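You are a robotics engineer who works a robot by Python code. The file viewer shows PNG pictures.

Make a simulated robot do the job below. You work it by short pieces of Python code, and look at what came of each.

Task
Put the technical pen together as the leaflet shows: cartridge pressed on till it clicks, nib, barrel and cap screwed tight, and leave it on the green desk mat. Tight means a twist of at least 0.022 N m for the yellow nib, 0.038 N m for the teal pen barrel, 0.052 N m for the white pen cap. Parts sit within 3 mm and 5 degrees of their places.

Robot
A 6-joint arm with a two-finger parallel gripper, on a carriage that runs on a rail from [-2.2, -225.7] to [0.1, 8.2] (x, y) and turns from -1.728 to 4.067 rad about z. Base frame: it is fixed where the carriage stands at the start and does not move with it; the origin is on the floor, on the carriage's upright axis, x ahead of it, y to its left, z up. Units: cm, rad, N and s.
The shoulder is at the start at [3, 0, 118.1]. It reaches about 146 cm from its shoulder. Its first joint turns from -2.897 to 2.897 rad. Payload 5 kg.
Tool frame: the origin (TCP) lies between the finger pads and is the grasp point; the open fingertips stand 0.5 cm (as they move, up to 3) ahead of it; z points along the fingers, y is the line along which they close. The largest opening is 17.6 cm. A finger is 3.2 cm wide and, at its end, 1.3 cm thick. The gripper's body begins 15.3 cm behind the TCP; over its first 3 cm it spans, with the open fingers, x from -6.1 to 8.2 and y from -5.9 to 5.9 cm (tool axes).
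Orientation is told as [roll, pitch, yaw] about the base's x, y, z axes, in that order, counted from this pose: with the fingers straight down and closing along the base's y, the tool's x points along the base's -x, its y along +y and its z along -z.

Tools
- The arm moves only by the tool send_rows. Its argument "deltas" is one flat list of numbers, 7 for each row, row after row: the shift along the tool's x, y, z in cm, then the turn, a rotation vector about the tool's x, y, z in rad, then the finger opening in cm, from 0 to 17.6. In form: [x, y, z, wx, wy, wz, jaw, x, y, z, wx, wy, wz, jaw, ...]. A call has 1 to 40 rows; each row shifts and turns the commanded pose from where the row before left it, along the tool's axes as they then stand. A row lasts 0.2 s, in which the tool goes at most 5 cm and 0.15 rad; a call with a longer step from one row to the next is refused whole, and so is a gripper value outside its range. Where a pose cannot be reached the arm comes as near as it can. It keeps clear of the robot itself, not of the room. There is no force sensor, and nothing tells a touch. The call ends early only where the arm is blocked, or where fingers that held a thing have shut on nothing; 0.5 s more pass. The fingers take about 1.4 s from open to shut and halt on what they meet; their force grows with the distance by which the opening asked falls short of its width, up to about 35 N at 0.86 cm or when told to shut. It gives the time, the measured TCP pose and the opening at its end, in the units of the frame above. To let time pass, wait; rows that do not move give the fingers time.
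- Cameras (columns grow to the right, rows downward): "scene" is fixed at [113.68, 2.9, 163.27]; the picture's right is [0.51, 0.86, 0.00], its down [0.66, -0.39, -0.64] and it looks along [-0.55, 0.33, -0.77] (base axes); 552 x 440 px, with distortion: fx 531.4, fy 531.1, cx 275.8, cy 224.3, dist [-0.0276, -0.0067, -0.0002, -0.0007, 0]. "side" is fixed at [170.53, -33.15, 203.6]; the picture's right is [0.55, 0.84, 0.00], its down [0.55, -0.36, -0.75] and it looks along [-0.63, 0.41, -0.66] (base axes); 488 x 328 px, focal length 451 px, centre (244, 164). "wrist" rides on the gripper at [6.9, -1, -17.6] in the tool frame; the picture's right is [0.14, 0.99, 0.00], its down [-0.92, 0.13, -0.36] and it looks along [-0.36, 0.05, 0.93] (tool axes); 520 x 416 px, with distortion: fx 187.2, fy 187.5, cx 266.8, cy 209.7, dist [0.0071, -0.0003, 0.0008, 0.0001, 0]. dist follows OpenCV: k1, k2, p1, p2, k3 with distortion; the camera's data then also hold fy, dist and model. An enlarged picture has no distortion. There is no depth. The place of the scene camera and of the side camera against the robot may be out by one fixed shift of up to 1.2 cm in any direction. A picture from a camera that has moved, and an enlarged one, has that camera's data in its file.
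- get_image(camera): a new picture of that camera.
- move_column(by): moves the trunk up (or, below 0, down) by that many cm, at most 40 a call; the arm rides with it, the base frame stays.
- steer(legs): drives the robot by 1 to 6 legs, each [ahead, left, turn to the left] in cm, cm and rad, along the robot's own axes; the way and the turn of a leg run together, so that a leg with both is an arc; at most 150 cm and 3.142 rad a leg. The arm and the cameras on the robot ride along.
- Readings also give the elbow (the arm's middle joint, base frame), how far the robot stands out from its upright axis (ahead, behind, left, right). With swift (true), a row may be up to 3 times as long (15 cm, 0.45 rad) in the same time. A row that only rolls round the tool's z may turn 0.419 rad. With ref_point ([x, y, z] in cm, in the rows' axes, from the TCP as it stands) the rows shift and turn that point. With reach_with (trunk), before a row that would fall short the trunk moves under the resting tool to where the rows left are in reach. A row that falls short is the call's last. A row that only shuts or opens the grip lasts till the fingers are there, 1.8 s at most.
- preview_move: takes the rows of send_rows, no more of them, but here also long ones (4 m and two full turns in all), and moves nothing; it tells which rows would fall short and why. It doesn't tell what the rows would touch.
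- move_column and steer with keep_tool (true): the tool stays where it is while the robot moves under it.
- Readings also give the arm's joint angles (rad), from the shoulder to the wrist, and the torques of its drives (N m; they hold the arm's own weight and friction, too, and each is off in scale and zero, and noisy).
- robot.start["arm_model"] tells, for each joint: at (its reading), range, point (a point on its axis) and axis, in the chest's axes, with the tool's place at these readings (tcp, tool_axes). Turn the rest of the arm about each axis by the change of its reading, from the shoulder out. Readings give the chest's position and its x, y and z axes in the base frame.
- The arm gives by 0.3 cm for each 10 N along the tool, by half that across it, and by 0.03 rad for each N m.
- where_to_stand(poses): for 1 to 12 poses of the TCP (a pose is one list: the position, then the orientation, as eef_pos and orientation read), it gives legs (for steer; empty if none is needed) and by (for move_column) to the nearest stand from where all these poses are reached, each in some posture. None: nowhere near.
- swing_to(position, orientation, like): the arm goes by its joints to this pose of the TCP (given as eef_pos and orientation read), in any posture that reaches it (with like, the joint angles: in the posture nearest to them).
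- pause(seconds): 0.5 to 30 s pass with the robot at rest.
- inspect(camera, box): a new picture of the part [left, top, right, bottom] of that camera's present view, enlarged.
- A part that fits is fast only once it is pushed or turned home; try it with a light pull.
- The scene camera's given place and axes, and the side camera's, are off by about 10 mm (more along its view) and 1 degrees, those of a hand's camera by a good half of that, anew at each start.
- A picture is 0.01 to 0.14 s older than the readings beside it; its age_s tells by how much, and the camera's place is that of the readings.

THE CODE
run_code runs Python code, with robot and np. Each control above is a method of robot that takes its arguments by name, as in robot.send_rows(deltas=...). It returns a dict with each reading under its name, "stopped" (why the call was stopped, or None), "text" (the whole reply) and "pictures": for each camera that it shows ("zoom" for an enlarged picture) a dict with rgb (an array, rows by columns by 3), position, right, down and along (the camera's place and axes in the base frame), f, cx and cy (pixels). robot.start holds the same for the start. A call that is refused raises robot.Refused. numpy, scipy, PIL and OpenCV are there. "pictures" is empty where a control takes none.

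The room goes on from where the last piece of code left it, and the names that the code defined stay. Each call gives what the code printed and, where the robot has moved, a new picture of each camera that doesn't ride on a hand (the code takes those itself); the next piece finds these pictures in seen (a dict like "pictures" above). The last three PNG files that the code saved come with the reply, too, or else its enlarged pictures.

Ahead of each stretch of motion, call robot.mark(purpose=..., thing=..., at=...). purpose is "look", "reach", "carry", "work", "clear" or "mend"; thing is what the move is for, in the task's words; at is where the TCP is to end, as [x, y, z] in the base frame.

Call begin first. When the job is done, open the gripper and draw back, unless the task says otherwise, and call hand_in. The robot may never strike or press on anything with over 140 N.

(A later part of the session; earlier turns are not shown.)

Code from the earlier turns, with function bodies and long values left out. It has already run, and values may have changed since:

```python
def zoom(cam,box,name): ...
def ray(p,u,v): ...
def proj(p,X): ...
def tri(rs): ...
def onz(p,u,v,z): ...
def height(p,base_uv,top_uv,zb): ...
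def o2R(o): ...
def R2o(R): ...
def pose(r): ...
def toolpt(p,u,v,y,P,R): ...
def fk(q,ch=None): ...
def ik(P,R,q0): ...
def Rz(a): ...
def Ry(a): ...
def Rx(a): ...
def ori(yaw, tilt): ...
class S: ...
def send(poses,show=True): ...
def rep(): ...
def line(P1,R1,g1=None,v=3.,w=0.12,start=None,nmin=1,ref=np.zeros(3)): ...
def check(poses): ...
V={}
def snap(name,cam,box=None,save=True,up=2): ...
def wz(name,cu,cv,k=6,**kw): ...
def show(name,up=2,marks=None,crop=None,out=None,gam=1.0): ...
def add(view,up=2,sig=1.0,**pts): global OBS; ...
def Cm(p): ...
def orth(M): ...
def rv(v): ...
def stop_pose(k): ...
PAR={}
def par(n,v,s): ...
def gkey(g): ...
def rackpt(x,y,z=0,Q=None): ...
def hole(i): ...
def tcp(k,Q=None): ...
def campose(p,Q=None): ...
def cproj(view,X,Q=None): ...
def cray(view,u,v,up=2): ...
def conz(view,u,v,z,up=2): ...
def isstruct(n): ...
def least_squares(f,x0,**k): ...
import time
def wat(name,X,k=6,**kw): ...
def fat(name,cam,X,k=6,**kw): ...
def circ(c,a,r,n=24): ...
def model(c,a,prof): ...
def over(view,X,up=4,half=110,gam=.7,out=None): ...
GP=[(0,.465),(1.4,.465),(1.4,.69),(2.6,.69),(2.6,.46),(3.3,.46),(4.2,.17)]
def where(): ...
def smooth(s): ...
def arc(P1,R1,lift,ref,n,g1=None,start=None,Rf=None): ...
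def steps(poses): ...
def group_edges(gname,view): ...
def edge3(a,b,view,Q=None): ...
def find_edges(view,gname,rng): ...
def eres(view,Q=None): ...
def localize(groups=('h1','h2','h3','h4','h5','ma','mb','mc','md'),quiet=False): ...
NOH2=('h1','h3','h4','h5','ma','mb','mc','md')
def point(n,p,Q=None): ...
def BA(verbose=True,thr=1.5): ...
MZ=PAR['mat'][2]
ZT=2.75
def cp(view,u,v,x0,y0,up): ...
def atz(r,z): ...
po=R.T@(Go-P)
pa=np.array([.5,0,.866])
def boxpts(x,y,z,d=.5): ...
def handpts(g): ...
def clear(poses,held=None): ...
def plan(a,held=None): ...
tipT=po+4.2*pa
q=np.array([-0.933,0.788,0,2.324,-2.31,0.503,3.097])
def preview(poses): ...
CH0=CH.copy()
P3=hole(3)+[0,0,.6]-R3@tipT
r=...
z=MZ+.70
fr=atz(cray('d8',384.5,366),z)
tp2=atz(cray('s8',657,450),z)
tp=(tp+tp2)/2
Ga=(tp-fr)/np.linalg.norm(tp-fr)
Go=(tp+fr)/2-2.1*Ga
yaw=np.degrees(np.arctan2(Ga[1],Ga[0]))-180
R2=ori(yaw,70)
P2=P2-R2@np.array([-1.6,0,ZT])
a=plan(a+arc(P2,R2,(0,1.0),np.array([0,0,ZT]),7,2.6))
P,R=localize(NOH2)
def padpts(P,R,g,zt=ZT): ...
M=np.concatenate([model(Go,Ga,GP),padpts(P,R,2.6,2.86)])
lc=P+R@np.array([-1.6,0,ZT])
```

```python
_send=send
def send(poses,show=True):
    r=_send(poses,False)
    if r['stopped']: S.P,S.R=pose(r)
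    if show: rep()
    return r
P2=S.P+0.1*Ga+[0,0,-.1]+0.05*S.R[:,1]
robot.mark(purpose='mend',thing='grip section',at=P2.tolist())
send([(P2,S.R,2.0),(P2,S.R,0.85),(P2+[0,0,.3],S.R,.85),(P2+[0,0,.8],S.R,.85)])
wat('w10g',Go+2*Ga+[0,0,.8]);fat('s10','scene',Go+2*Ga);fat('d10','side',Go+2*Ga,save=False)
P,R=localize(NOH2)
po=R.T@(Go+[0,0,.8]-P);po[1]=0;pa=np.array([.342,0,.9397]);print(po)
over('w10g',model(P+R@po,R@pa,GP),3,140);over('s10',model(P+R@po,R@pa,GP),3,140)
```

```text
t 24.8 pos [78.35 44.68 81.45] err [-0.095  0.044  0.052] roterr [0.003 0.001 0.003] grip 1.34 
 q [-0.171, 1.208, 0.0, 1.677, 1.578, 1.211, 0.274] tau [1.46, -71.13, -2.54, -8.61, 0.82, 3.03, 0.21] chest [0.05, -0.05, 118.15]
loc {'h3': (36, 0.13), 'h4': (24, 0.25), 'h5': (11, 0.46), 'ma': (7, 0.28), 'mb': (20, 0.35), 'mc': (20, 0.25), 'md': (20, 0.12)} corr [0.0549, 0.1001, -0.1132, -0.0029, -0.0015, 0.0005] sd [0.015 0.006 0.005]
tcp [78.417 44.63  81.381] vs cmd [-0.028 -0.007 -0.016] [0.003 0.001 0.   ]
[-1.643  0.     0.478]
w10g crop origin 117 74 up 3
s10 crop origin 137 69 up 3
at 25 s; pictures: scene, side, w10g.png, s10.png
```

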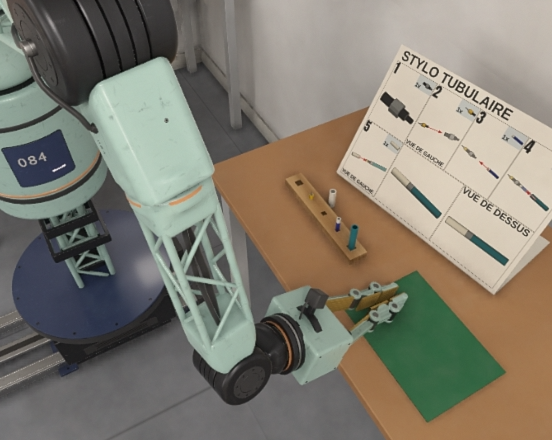

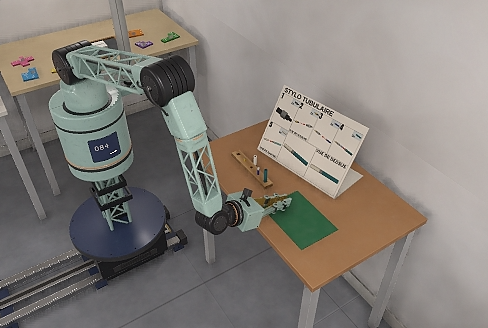

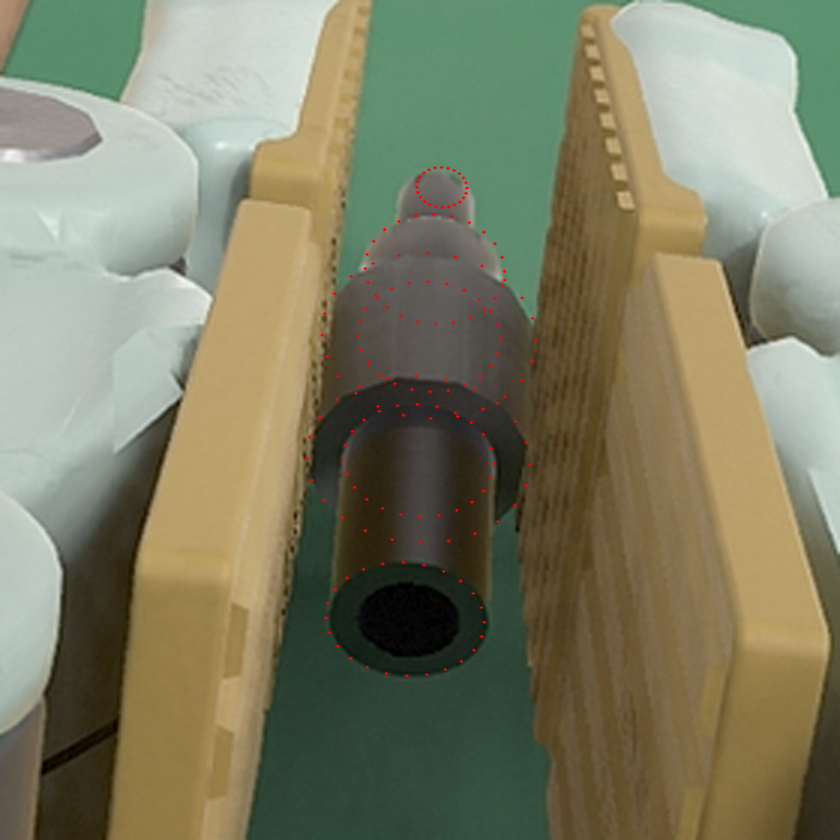

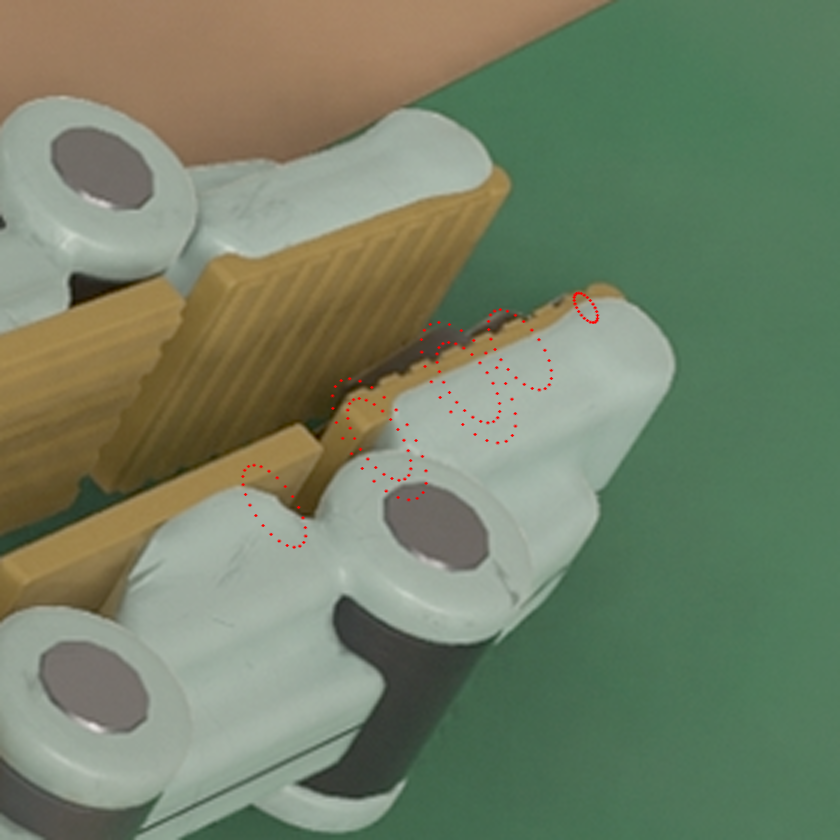

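```python
tipT=po+4.2*pa
print('upper corner s',(np.array([1.6,0,ZT])-po)@pa)
for dz in(0,-8):
    CH=CH0+[0,0,dz]
    for y in(-10,0,10,20):
        Rr=ori(y,-20);Pp=hole(3)+[0,0,-.9]-Rr@tipT;print(dz,y,ik(Pp,Rr,q),end=' ');clear([(Pp,Rr,2.0)])
CH=CH0
y0=yaw;R3=ori(5,-20);P3=hole(3)+[0,0,.5]-R3@tipT
a=plan(arc(P3+[0,0,8],R3,(10,.5),tipT,31,Rf=lambda e:ori(y0+(5-y0)*e**1.7,70-90*(1-(1-e)**1.4))),model(po,pa,GP))
```

```text
upper corner s 3.2439134264925107
0 -10 [-0.905  0.811 -0.     2.163 -1.576  0.307  2.63 ] clear {'nib': 1.13, 'cap': 0.0, 'cart': 3.71, 'bar': 8.37, 'rack': 0.0, 'table': 1.47, 'leaf': 7.23}
0 0 [-0.885  0.803 -0.     2.205 -1.896  0.283  2.763] clear {'nib': 1.43, 'cap': 0.13, 'cart': 3.87, 'bar': 8.55, 'rack': 0.0, 'table': 1.47, 'leaf': 7.57}
0 10 [-0.858  0.797  0.     2.24  -2.225  0.276  2.897] clear {'nib': 1.1, 'cap': 0.36, 'cart': 3.68, 'bar': 8.33, 'rack': 0.0, 'table': 1.47, 'leaf': 8.03}
0 20 [-0.825  0.793 -0.     2.268 -2.536  0.279  3.006] clear {'nib': 0.91, 'cap': 0.61, 'cart': 3.45, 'bar': 7.94, 'rack': 0.0, 'table': 1.47, 'leaf': 8.6}
-8 -10 [-0.905  0.683  0.     2.163 -1.193  0.331  2.228] clear {'nib': 1.13, 'cap': 0.0, 'cart': 3.71, 'bar': 8.37, 'rack': 0.0, 'table': 1.47, 'leaf': 7.23}
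-8 0 [-0.885  0.671  0.     2.205 -1.43   0.271  2.279] clear {'nib': 1.43, 'cap': 0.13, 'cart': 3.87, 'bar': 8.55, 'rack': 0.0, 'table': 1.47, 'leaf': 7.57}
-8 10 [-0.858  0.661  0.     2.241 -1.73   0.221  2.387] clear {'nib': 1.1, 'cap': 0.36, 'cart': 3.68, 'bar': 8.33, 'rack': 0.0, 'table': 1.47, 'leaf': 8.03}
-8 20 [-0.825  0.654  0.     2.268 -2.103  0.183  2.561] clear {'nib': 0.91, 'cap': 0.61, 'cart': 3.45, 'bar': 7.94, 'rack': 0.0, 'table': 1.47, 'leaf': 8.6}
max step 1.67 0.144
n 31 qmin [-0.872  0.643 -0.     1.682 -1.471  0.246  0.279] qmax [-0.172  1.198  0.     2.222  1.577  1.205  2.222] end [-0.872  0.643 -0.     2.222 -1.471  0.246  2.222]
clear {'nib': 7.5, 'cap': 6.52, 'cart': 5.36, 'bar': 2.29, 'rack': 7.9, 'table': 1.54, 'leaf': 12.97}
at 25 s; pictures: none, as the robot has not moved
```

```python
R3=ori(10,-20);P3=hole(3)+[0,0,.4]-R3@tipT
a=plan(arc(P3,R3,(10,14),tipT,33,Rf=lambda e:ori(y0+(10-y0)*e**1.8,70-90*(1-(1-e)**1.4))),model(po,pa,GP))
robot.mark(purpose='carry',thing='grip section',at=(P3-[0,0,1.3]).tolist())
r=send(a)
def holepts(i): return np.array([point('h%d%s'%(i,c),None) for c in 'abcd'])
def look3(X,groups=None):
    k=len(S.log);wat('w%d'%k,X,save=False);fat('s%d'%k,'scene',X,save=False);fat('d%d'%k,'side',X,save=False)
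    return localize(groups or NOH2)
def over3(M,hw=140,hs=90,hd=55,gam=.7):
    k=len(S.log);over('w%d'%k,M,int(450/hw),hw,gam);over('s%d'%k,M,int(450/hs),hs,gam)
    if hd: over('d%d'%k,M,int(450/hd),hd,gam)
P,R=look3(hole(3)+[0,0,2])
M=np.concatenate([model(P+R@po,R@pa,GP),holepts(3)])
print('tip-hole',P+R@tipT-hole(3),R@pa);over3(M)
```

```text
max step 1.56 0.139
n 33 qmin [-0.86   0.693 -0.     1.682 -2.165  0.235  0.279] qmax [-0.172  1.198  0.     2.242  1.577  1.205  2.835] end [-0.858  0.775  0.     2.242 -2.165  0.264  2.835]
clear {'nib': 1.75, 'cap': 1.25, 'cart': 3.64, 'bar': 3.18, 'rack': 0.4, 'table': 1.51, 'leaf': 9.25}
t 31.9 pos [52.65 46.45 84.28] err [-0.186 -0.097  0.256] roterr [0.001 0.002 0.004] grip 1.34 
 q [-0.859, 0.77, 0.0, 2.246, -2.169, 0.262, 2.834] tau [1.3, -55.87, -2.78, -5.52, -0.29, 0.9, 0.16] chest [0.05, -0.05, 118.16]
loc {'h1': (36, 0.57), 'h3': (30, 0.28), 'h4': (5, 0.22), 'mb': (20, 0.14), 'mc': (20, 0.23)} corr [-0.0728, 0.064, -0.0114, 0.0004, 0.0002, -0.0017] sd [0.007 0.011 0.017]
tcp [52.62  46.676 84.268] vs cmd [-0.217  0.129  0.243] [0.002 0.001 0.004]
tip-hole [-0.22   0.142  0.643] [-0.001  0.002 -1.   ]
w11 crop origin 122 84 up 3
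s11 crop origin 184 122 up 5
d11 crop origin 188 103 up 8
at 32 s; pictures: scene, side, w11.png, s11.png, d11.png
```

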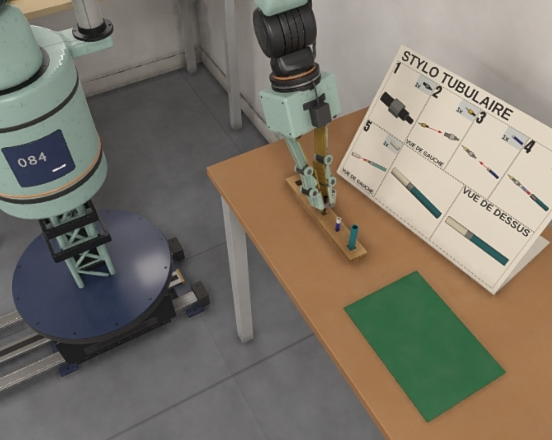

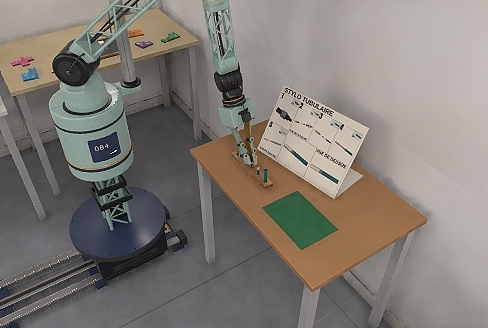

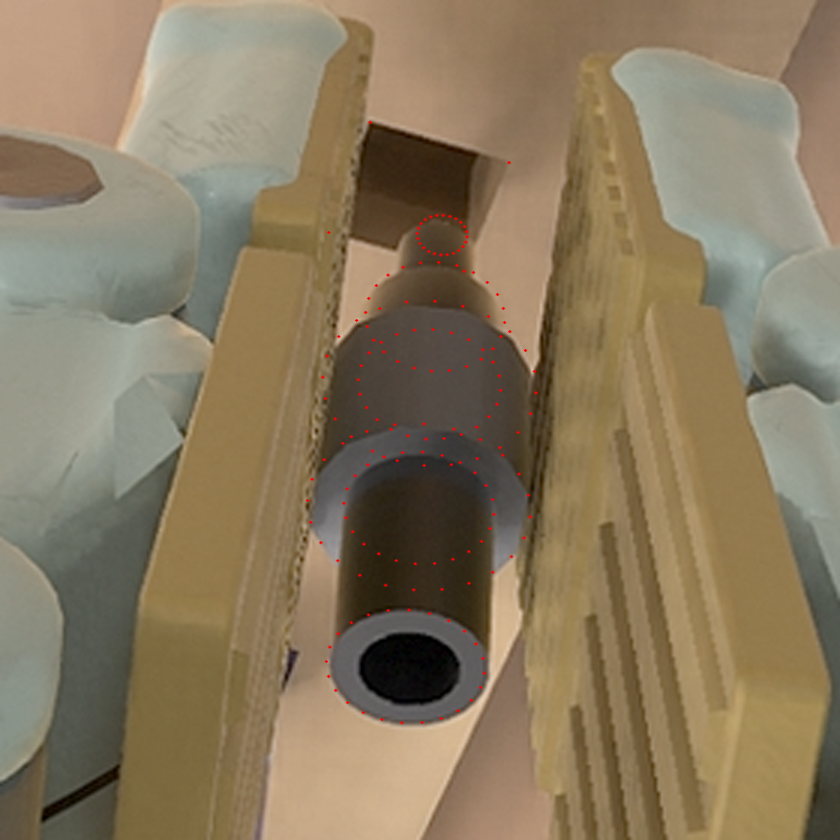

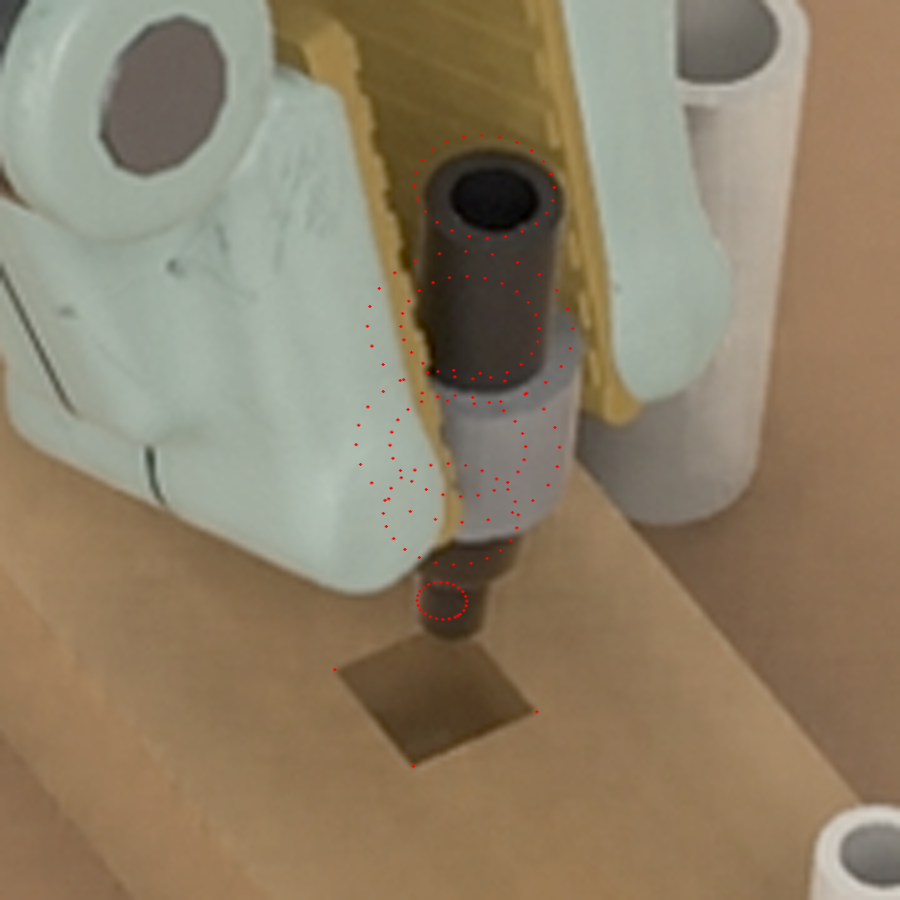

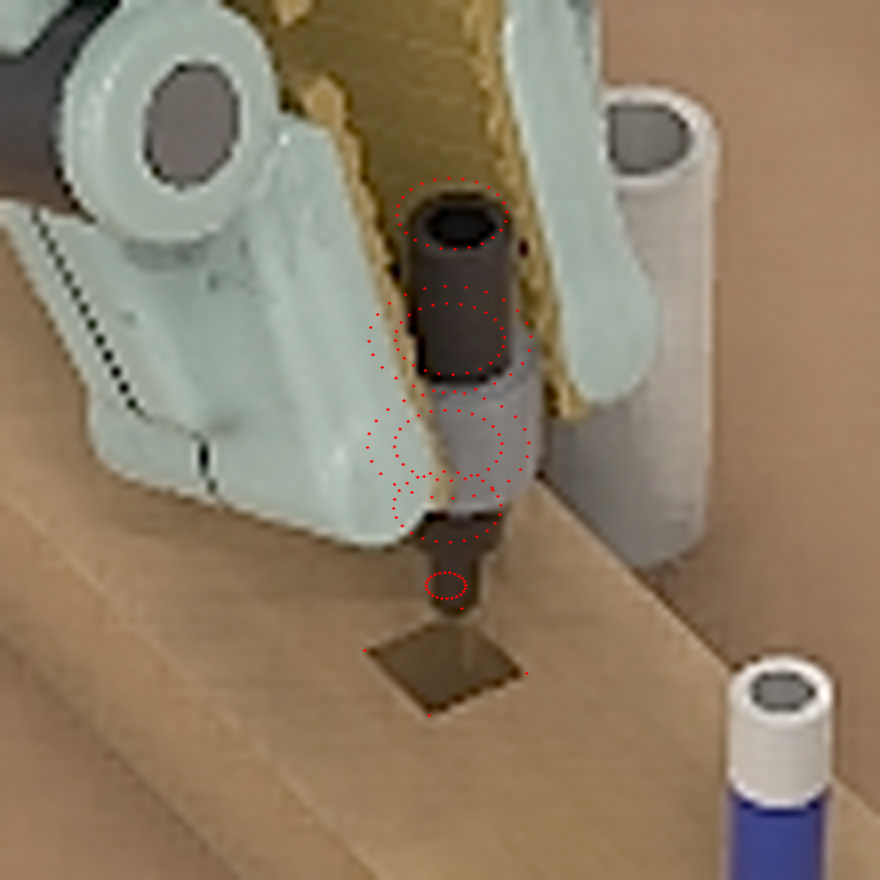

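```python
CROP={}
def over(view,X,up=4,half=110,gam=.7,out=None,cen=None):
    uv=cproj(view,X);m=(uv.min(0)+uv.max(0))/2 if cen is None else cproj(view,cen)[0];H,W=V[view]['rgb'].shape[:2]
    x0=int(np.clip(m[0]-half,0,W-2*half));y0=int(np.clip(m[1]-half,0,H-2*half))
    show(view,up,uv,(x0,y0,x0+2*half,y0+2*half),gam=gam,out=out);CROP[view]=(x0,y0,up)
CROP.update(w11=(122,84,3),s11=(184,122,5),d11=(188,103,8),s10=(137,69,3),s9=(139,56,3),s6=(131,82,3),s7=(132,82,3))
def cr(view,u,v): return cp(view,u,v,*CROP[view])
def addc(view,sig=1,**pts):
    x0,y0,up=CROP[view];add(view,1,sig,**{k:(x0+u/up,y0+v/up) for k,(u,v) in pts.items()})
addc('s11',fkmm=(165,96),g11top=(494,198));addc('d11',fkmm=(193,125),g11top=(462,227));addc('w11',g11top=(409,668))
addc('s10',fkpm=(102,168),fkpp=(436,525));addc('s9',fkpp=(460,646));addc('s6',fkpp=(456,577))
addc('s11',h3a=(335,670),h3d=(413,767),h3c=(537,712));addc('w11',h3a=(370,122),h3b=(509,162))
t=time.time();BA();print(time.time()-t)
P,R=where();print(PAR['g11top']-hole(3),R.T@(PAR['g11top']-P),po)
```

```text
scene [-1.7712, -0.3159, -0.5492, -0.0028, -0.0027, 0.0127] +- [0.145 0.136 0.208]
side [-1.423, 0.0769, -0.5076, 0.002, -0.0016, -0.006] +- [0.353 0.253 0.361]
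wrist [-0.2992, 0.216, 0.0144, 0.0032, -0.006, 0.0061] +- [0.018 0.014 0.069]
fsc [0.0013, 0.0014, 0.0005] +- [0.002 0.003 0.001]
rack [54.5382, 46.7773, 79.599, -0.0094, 25.0004, 4.0017, 5.0031, 1.5937] +- [0.037 0.051 0.053]
holes [1.4707, 0.6, 1.01, 0.9116, 1.4686] +- [0.004 0.3   0.003]
mat [86.5632, 46.4634, 78.2634, -0.0096, 23.967, 16.9621] +- [0.037 0.051 0.054]
knuck [1.7252, 1.809, 4.4273, 2.0, 1.4, 8.3] +- [0.012 0.013 0.036]
stop1 [-0.0438, -0.0512, 0.0949, -0.0039, 0.0004, 0.0002] +- [0.037 0.043 0.047]
nibtip [49.5184, 46.8288, 81.8833] +- [0.044 0.054 0.058]
captop [52.3601, 50.1937, 82.4126] +- [0.05  0.058 0.071]
carttop [59.5378, 46.7129, 83.0282] +- [0.043 0.055 0.066]
bartop [64.5288, 46.6752, 85.7064] +- [0.04  0.053 0.061]
griptop [71.4017, 51.185, 82.1647] +- [0.037 0.054 0.059]
stop0 [-0.0101, -0.0708, 0.0026, 0.002, -0.0013, 0.0014] +- [0.066 0.069 0.079]
zt18 [0.3683] +- [0.068]
zt4 [2.9262] +- [0.077]
stop2 [0.0156, -0.1088, 0.0673, 0.0012, 0.0009, 0.0015] +- [0.035 0.049 0.039]
zt3 [2.8459] +- [0.068]
zt1 [2.7031] +- [0.067]
stop3 [0.1575, 0.0197, 0.0561, 0.0016, 0.0004, 0.0005] +- [0.038 0.052 0.049]
math [0.249] +- [0.025]
stop4 [0.0158, 0.0964, -0.075, 0.0005, -0.0009, -0.0001] +- [0.035 0.07  0.04 ]
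stop5 [0.0084, 0.0968, -0.072, 0.0008, -0.0004, -0.0002] +- [0.036 0.071 0.041]
stop6 [-0.1466, -0.1004, -0.0569, 0.0005, 0.0012, -0.0004] +- [0.036 0.047 0.036]
stop7 [0.0342, -0.0967, 0.0191, -0.0015, -0.0007, -0.0003] +- [0.036 0.047 0.036]
stop8 [0.0035, 0.0234, 0.0052, -0.0003, -0.0003, -0.0002] +- [0.035 0.046 0.036]
stop9 [-0.0421, 0.1425, 0.0204, 0.0003, 0.001, -0.001] +- [0.036 0.049 0.039]
stop10 [0.0775, 0.0689, -0.0592, -0.0009, -0.0018, 0.0008] +- [0.036 0.049 0.039]
stop11 [-0.0343, 0.0011, 0.0068, 0.0001, 0.0006, -0.0012] +- [0.044 0.05  0.044]
g11top [54.3871, 46.9516, 84.3666] +- [0.039 0.052 0.055]
zt2 [2.8073] +- [0.07]
rms 0.7181100014203334
  out ('fL0', 'ftpm') [-0.028  3.433]
19.068650722503662
tcp [52.658 46.613 84.286] vs cmd [-0.178  0.066  0.262] [0.001 0.001 0.004]
[-0.151  0.174  4.768] [-1.683  0.025  0.526] [-1.643  0.     0.478]
at 32 s; pictures: none, as the robot has not moved
```

```python
RZ=PAR['rack'][2];T=RZ-1.6;MZ=PAR['mat'][2];ZT=2.71
CYL=dict(nib=(hole(2),.45,RZ+2.3),cap=(PAR['captop'],.7,PAR['captop'][2]),cart=(hole(4),.43,PAR['carttop'][2]),bar=(hole(5),.7,PAR['bartop'][2]))
po=R.T@(PAR['g11top']-P);tipT=po+4.2*pa
e=P+R@(po+3.4*pa)-hole(3);print(e)
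P1=S.P-e*[1,1,0]
send([(P1+[0,0,-.3],S.R,S.g),(P1+[0,0,-.8],S.R,S.g),(P1+[0,0,-1.22],S.R,S.g)])
P,R=look3(hole(3)+[0,0,2])
M=np.concatenate([model(P+R@po,R@pa,GP),holepts(3)])
print('shoulder-hole',P+R@(po+3.4*pa)-hole(3),R@pa,'corner',(P+R@np.array([1.6,0,ZT]))[2]-RZ);over3(M,hd=0)
```

```text
[-0.155  0.179  1.368]
t 32.9 pos [52.86 46.4  82.99] err [-0.131  0.032  0.186] roterr [0.001 0.002 0.004] grip 1.34 
 q [-0.852, 0.792, 0.0, 2.243, -2.231, 0.271, 2.894] tau [1.99, -54.12, -1.49, -4.94, -0.21, 1.01, -0.22] chest [0.05, -0.06, 118.16]
loc {'h1': (36, 0.24), 'h3': (18, 0.21), 'h4': (12, 0.21), 'h5': (2, 0.13), 'mb': (20, 0.1), 'mc': (20, 0.03)} corr [-0.0728, -0.0599, -0.0028, -0.0004, 0.0001, 0.0014] sd [0.005 0.008 0.016]
tcp [52.949 46.435 83.022] vs cmd [-0.042  0.067  0.217] [0.001 0.002 0.004]
shoulder-hole [ 0.134 -0.001  0.102] [-0.002  0.001 -1.   ] corner 0.3296773153059007
at 33 s; pictures: scene, side, w12.png, s12.png
```

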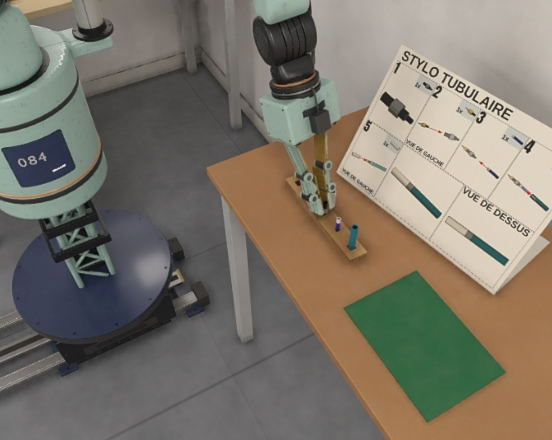

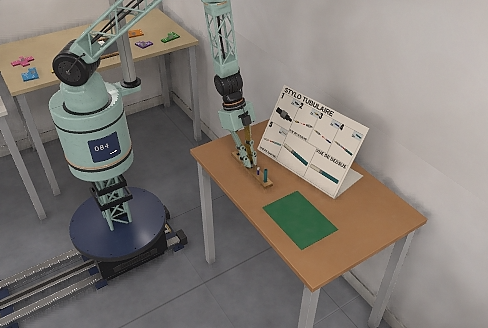

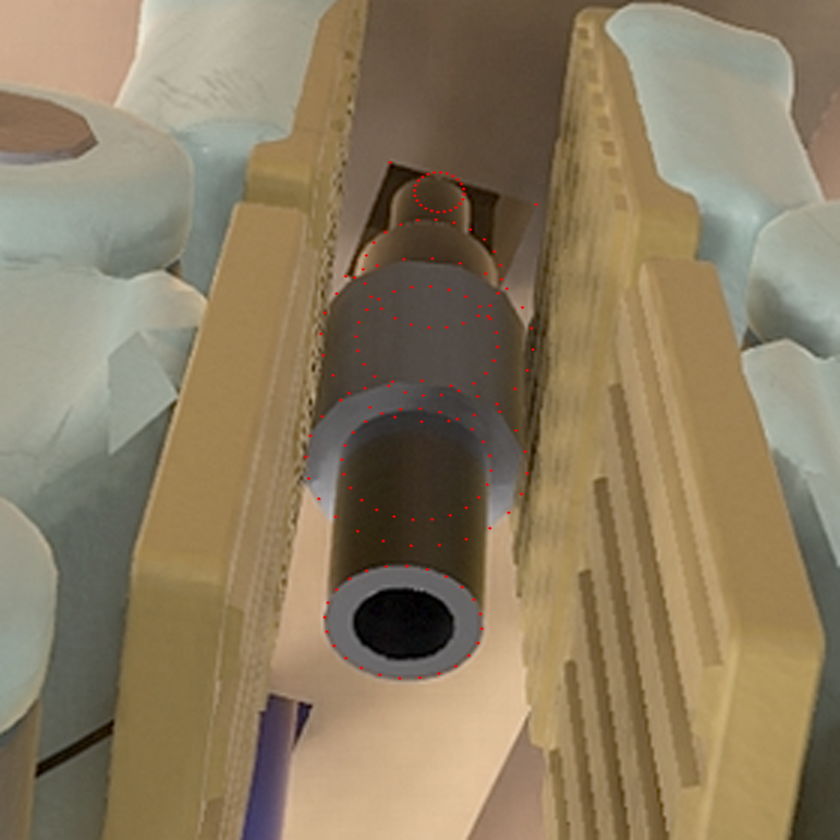

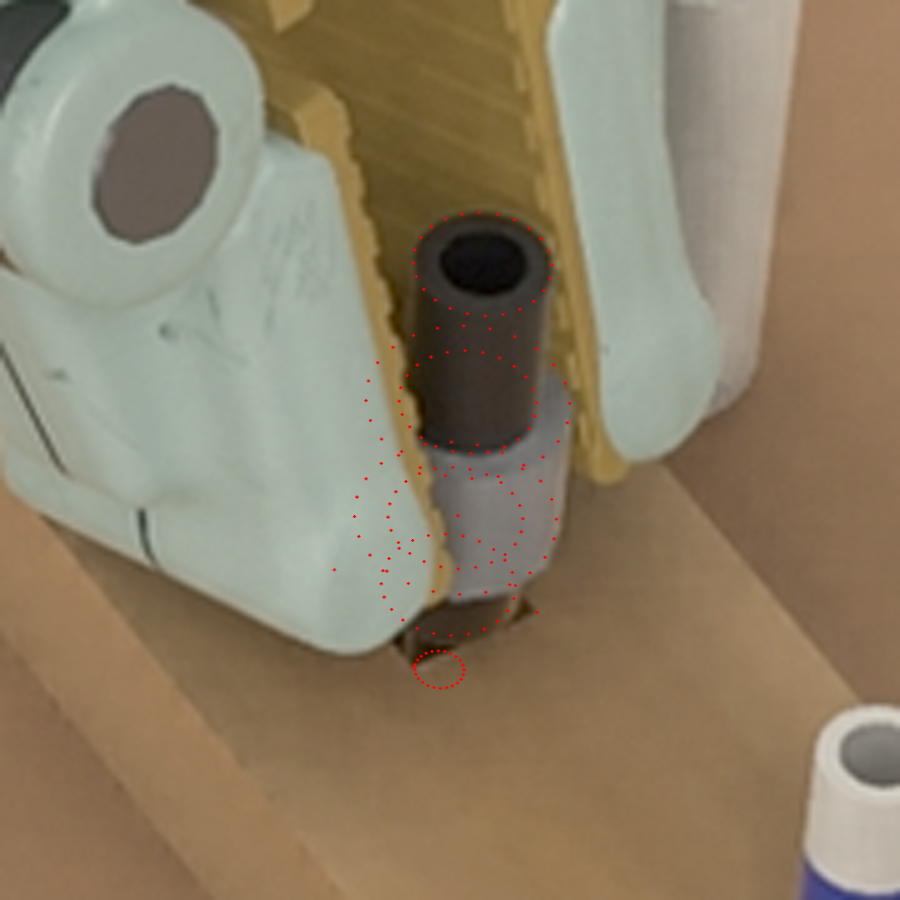

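```python
P1=S.P+[-.13,0,0]
send([(P1+[0,0,-.03],S.R,S.g),(P1+[0,0,-.15],S.R,S.g),(P1+[0,0,-.28],S.R,S.g)])
P,R=look3(hole(3)+[0,0,2])
M=np.concatenate([model(P+R@po,R@pa,GP),holepts(3)])
print('shoulder-hole',P+R@(po+3.4*pa)-hole(3),R@pa,'corner',(P+R@np.array([1.6,0,ZT]))[2]-RZ);over3(M,hd=0)
```

```text
t 33.7 pos [52.78 46.38 82.78] err [-0.081  0.012  0.256] roterr [-0.     0.002  0.003] grip 1.34 
 q [-0.855, 0.796, 0.0, 2.243, -2.239, 0.276, 2.906] tau [1.1, -54.15, 0.23, -5.76, -0.08, 0.58, -0.01] chest [0.04, -0.06, 118.16]
loc {'h1': (36, 0.23), 'h3': (18, 0.22), 'h4': (12, 0.22), 'mb': (20, 0.12), 'mc': (20, 0.0)} corr [-0.0209, 0.1355, 0.0514, -0.0001, -0.001, 0.0015] sd [0.005 0.008 0.018]
tcp [52.809 46.481 82.83 ] vs cmd [-0.052  0.113  0.305] [-0.     0.001  0.005]
shoulder-hole [-0.003  0.042 -0.089] [-0.001 -0.    -1.   ] corner 0.13760062975534026
at 34 s; pictures: scene, side, w13.png, s13.png
```

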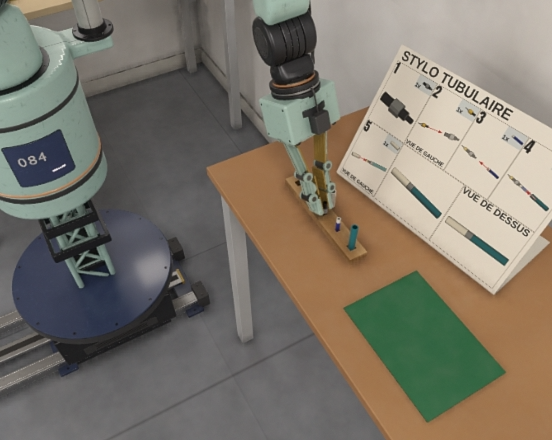

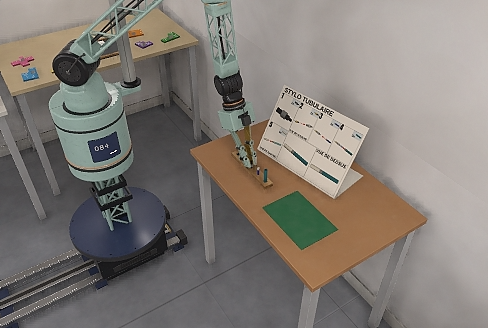

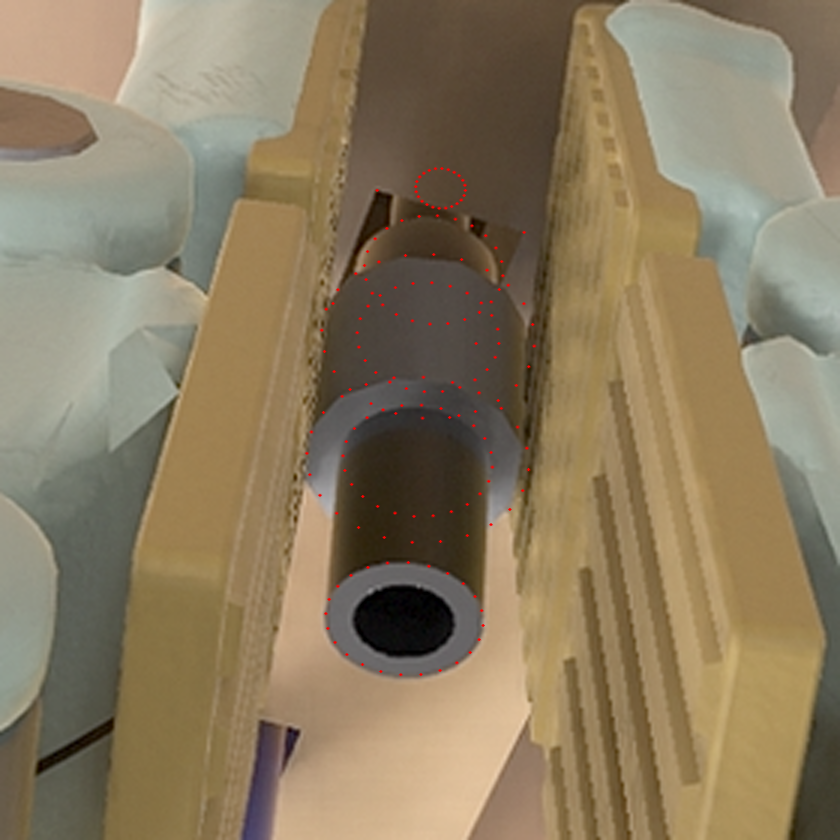

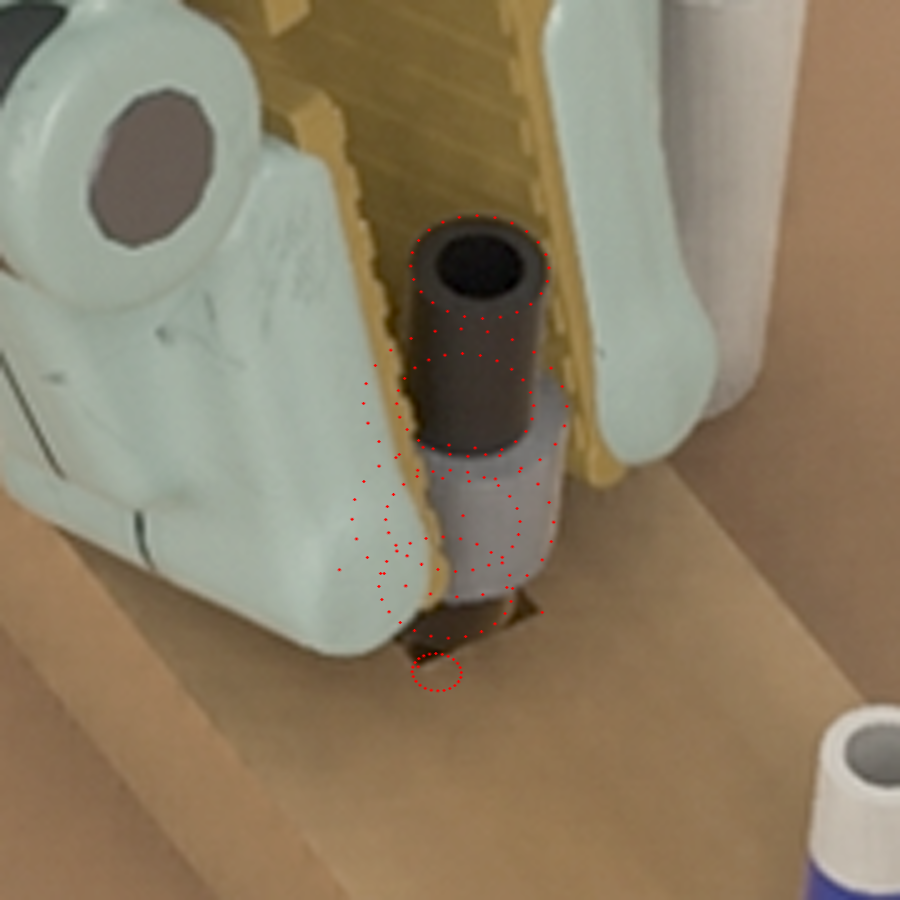

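```python
P1=S.P+[0,-.03,-.07]
robot.mark(purpose='clear',thing='grip section',at=P1.tolist())
send([(P1,S.R,S.g),(P1,S.R,1.9)])
P,R=look3(hole(3)+[0,0,2])
DN=np.array([0,0,-1.]);UP=-DN
M=np.concatenate([model(hole(3)+[0,0,2.6],DN,GP[:4]),holepts(3)]);over3(M)
```

```text
t 39.0 pos [52.77 46.09 82.81] err [-0.091 -0.248  0.356] roterr [0.001 0.002 0.004] grip 1.86 
 q [-0.852, 0.794, 0.0, 2.246, -2.248, 0.276, 2.911] tau [1.61, -50.73, -1.82, -4.0, -0.04, 0.05, 0.06] chest [0.03, -0.07, 118.16]
loc {'h1': (36, 0.22), 'h3': (9, 0.22), 'h4': (21, 0.28), 'h5': (4, 0.99), 'mb': (20, 0.14), 'mc': (20, 0.06)} corr [0.0328, 0.0725, 0.0567, -0.0005, 0.0004, -0.0003] sd [0.005 0.009 0.015]
tcp [52.82  46.293 82.863] vs cmd [-0.041 -0.045  0.409] [0.002 0.001 0.005]
at 39 s; pictures: scene, side, w14.png, s14.png, d14.png
```

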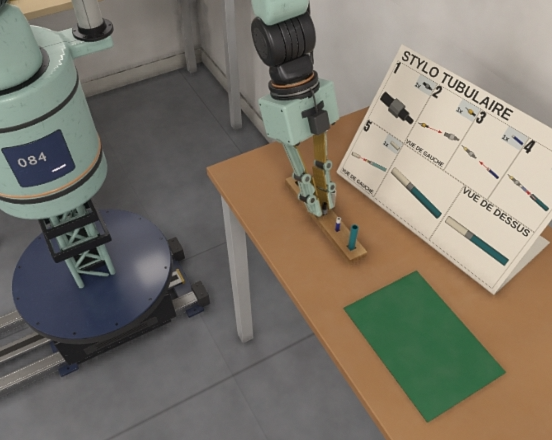

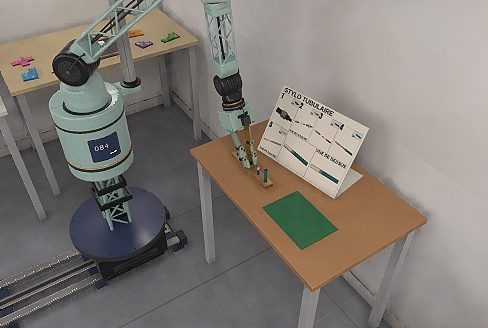

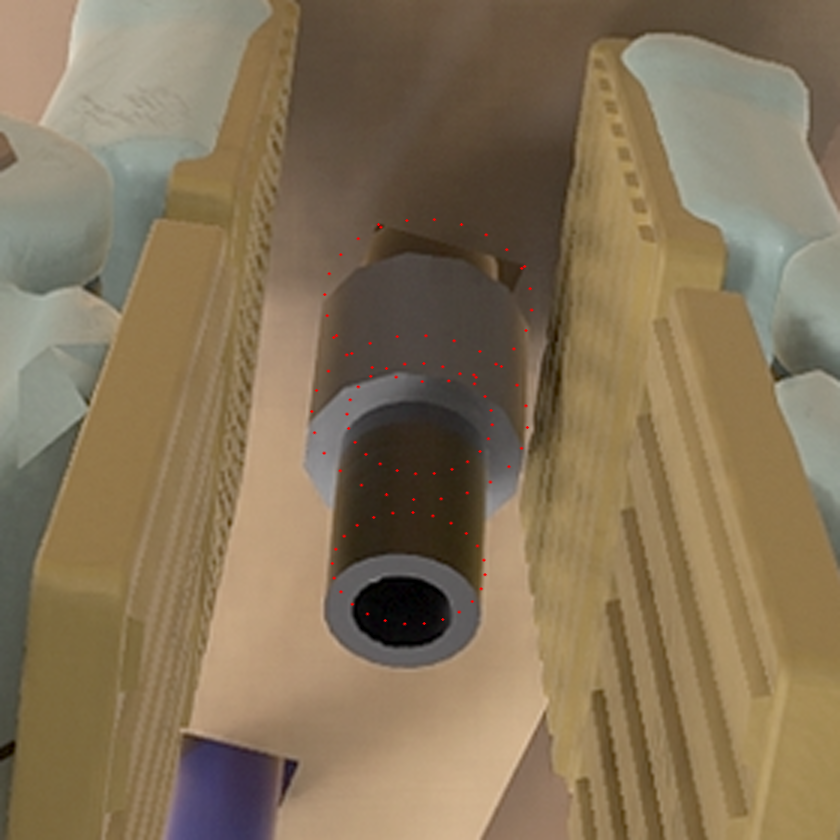

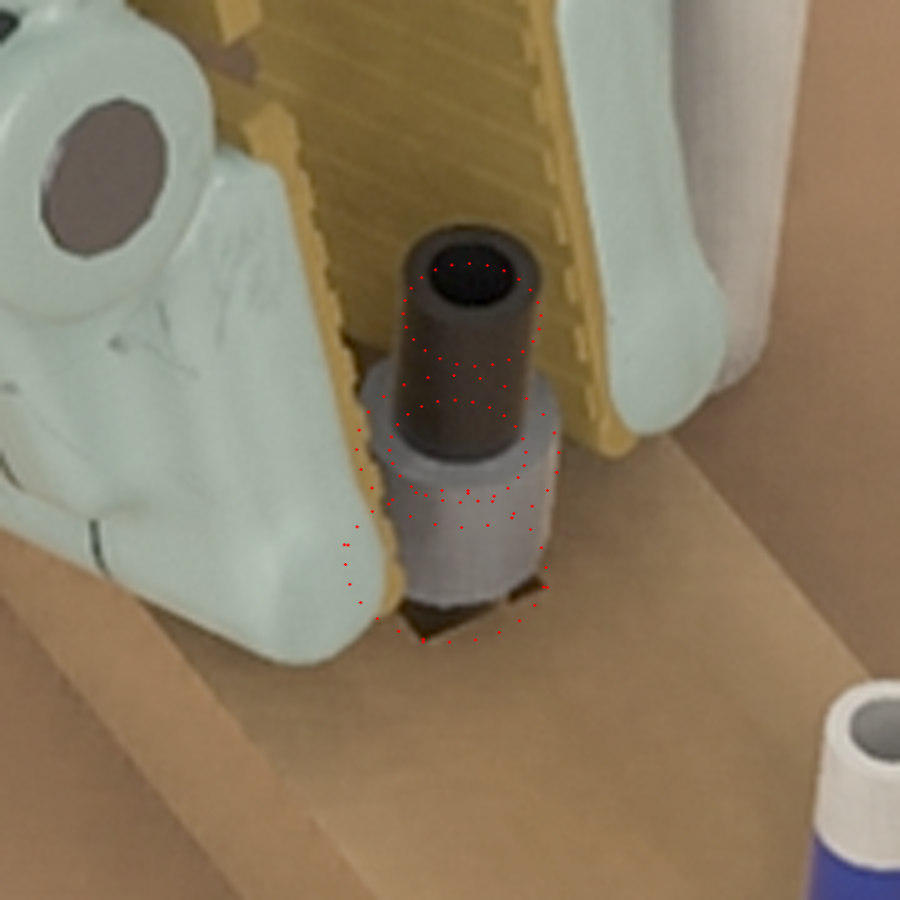

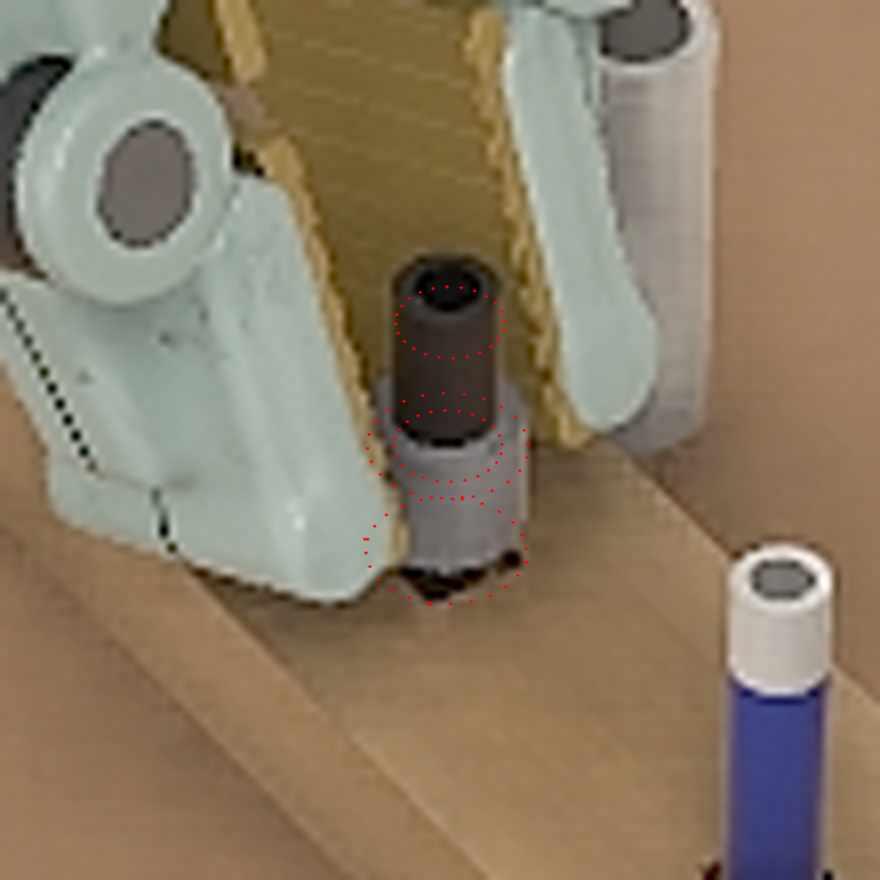

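```python
GT,e=tri([cr('w14',402,611),cr('s14',471,273),cr('d14',446,289)]);print(GT-hole(3),e)
CYL['grip']=(hole(3),.7,GT[2])
NP=[(0,.46),(0.9,.46),(0.9,.33),(1.8,.1),(2.29,.06)]
N0=PAR['nibtip'].copy();N0[2]=RZ
over('w2l',model(N0,UP,NP),6,70);over('za',model(N0,UP,NP),9,48)
def spline(pts,n):
    from scipy.interpolate import PchipInterpolator
    t=[p[0] for p in pts];Y=np.array([np.r_[p[1],p[2],p[3]] for p in pts]);f=PchipInterpolator(t,Y)
    return [f(i) for i in range(1,n+1)]
def path(pts,g,ref):
    "pts: (row, ref position, yaw, tilt)"
    out=[]
    for y in spline(pts,pts[-1][0]):
        R=ori(y[3],y[4]);out.append((y[:3]-R@ref,R,g))
    return out
ft=np.array([0,0,ZT]);A=S.P+S.R@ft
a=path([(0,A,10,-20),(3,A+[-.8,-.14,1.8],10,-14),(7,A+[-2.6,-.1,3.0],20,-4),(11,N0+[0,0,3.4],50,0),(28,N0+[0,0,2.2],187,0),(31,N0+[0,0,.55],200,0)],1.9,ft)
plan(a);clear(a[5:])
```

```text
[-0.022 -0.03   2.996] [0.0, 0.01, 0.02]
max step 0.74 0.157
n 31 qmin [-0.846  0.745 -0.     2.086 -2.132  0.126 -2.701] qmax [-0.782  0.795  0.     2.23   0.     0.304  2.791] end [-0.79   0.795 -0.     2.086  0.     0.261 -2.701]
clear {'nib': 0.49, 'cap': 0.67, 'cart': 3.99, 'bar': 8.63, 'grip': 0.08, 'rack': 0.47, 'table': 2.07, 'leaf': 7.6}
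clear {'nib': 0.49, 'cap': 0.67, 'cart': 5.66, 'bar': 9.95, 'grip': 0.76, 'rack': 0.51, 'table': 2.11, 'leaf': 7.6}
at 39 s; pictures: w2l.png, za.png
```

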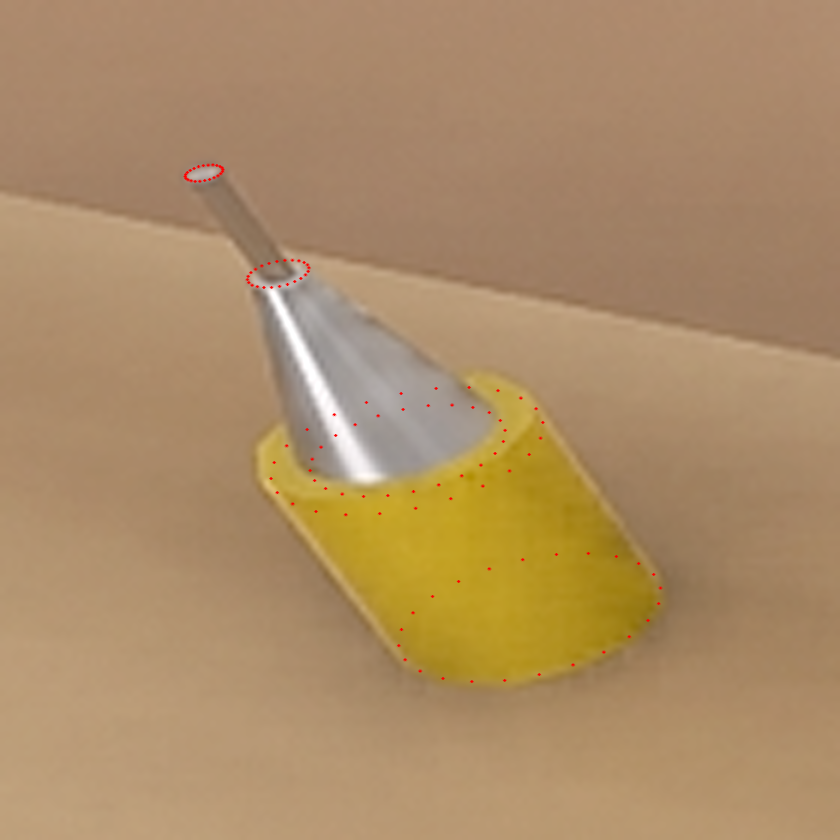

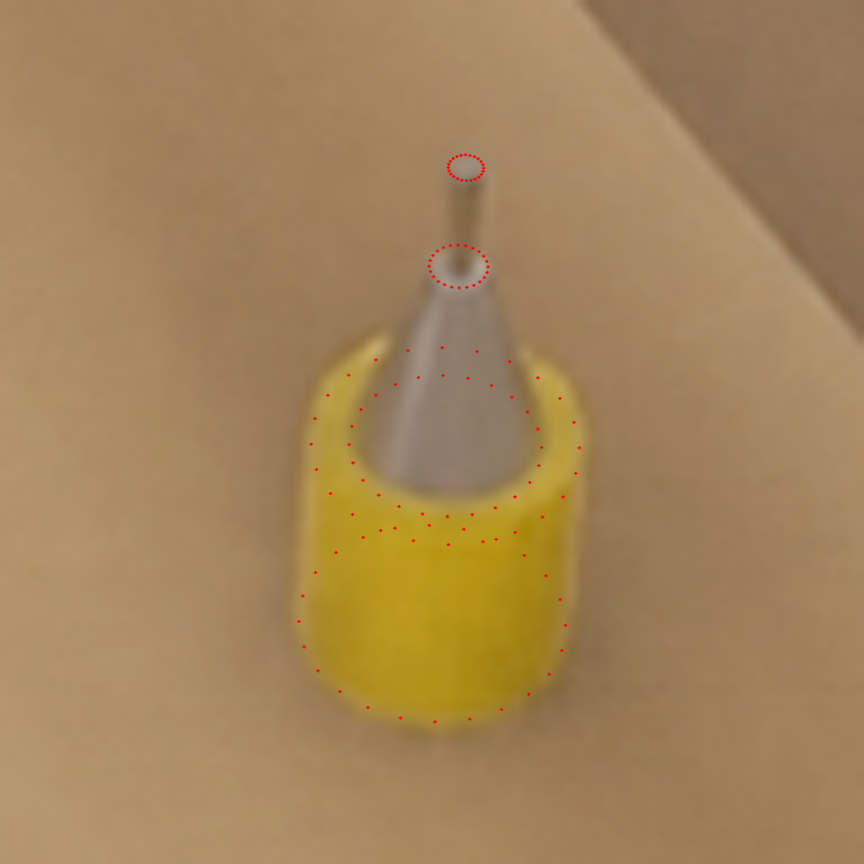

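```python
NP=[(0,.47),(1.0,.47),(1.0,.33),(1.8,.1),(2.29,.06)]
a=path([(0,A,10,-20),(1,A+[-.1,.1,.6],10,-19),(3,A+[-.8,0,1.9],10,-15),(8,A+[-2.6,0,3.1],16,-3),(11,N0+[0.6,0,3.4],35,0),(30,N0+[0,0,2.2],187,0),(33,N0+[0,0,.45],200,0)],1.9,ft)
plan(a)
robot.mark(purpose='reach',thing='yellow nib',at=(N0+[0,0,.15+ZT]).tolist())
send(a)
P,R=look3(N0+[0,0,1])
print('nib in tool',R.T@(N0-P));over3(model(N0,UP,NP),hw=110,hd=0);snap('w15full','wrist')
```

```text
max step 0.77 0.157
n 33 qmin [-0.851  0.745 -0.     2.076 -2.172  0.134 -2.701] qmax [-0.78   0.796  0.     2.234  0.     0.311  2.836] end [-0.79   0.796 -0.     2.086 -0.     0.26  -2.701]
clear {'nib': 0.49, 'cap': 0.65, 'cart': 3.85, 'bar': 8.5, 'grip': 0.23, 'rack': 0.35, 'table': 1.95, 'leaf': 7.55}
t 46.5 pos [49.39 46.81 82.9 ] err [-0.128 -0.019  0.141] roterr [-0.002  0.005  0.005] grip 1.87 
 q [-0.789, 0.794, 0.0, 2.087, 0.009, 0.264, -2.716] tau [2.04, -55.98, -1.6, -7.21, -0.09, -0.24, -0.08] chest [0.04, -0.06, 118.16]
loc {'h1': (10, 0.2), 'h4': (11, 0.05), 'h5': (17, 0.07)} corr [-0.1401, -0.0492, 0.0882, -0.0, -0.0001, 0.0005] sd [0.012 0.01  0.021]
tcp [49.46  46.851 82.961] vs cmd [-0.059  0.022  0.202] [-0.     0.004  0.006]
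nib in tool [0.059 0.045 3.362]
at 46 s; pictures: scene, side, w15.png, s15.png, w15full.png
```

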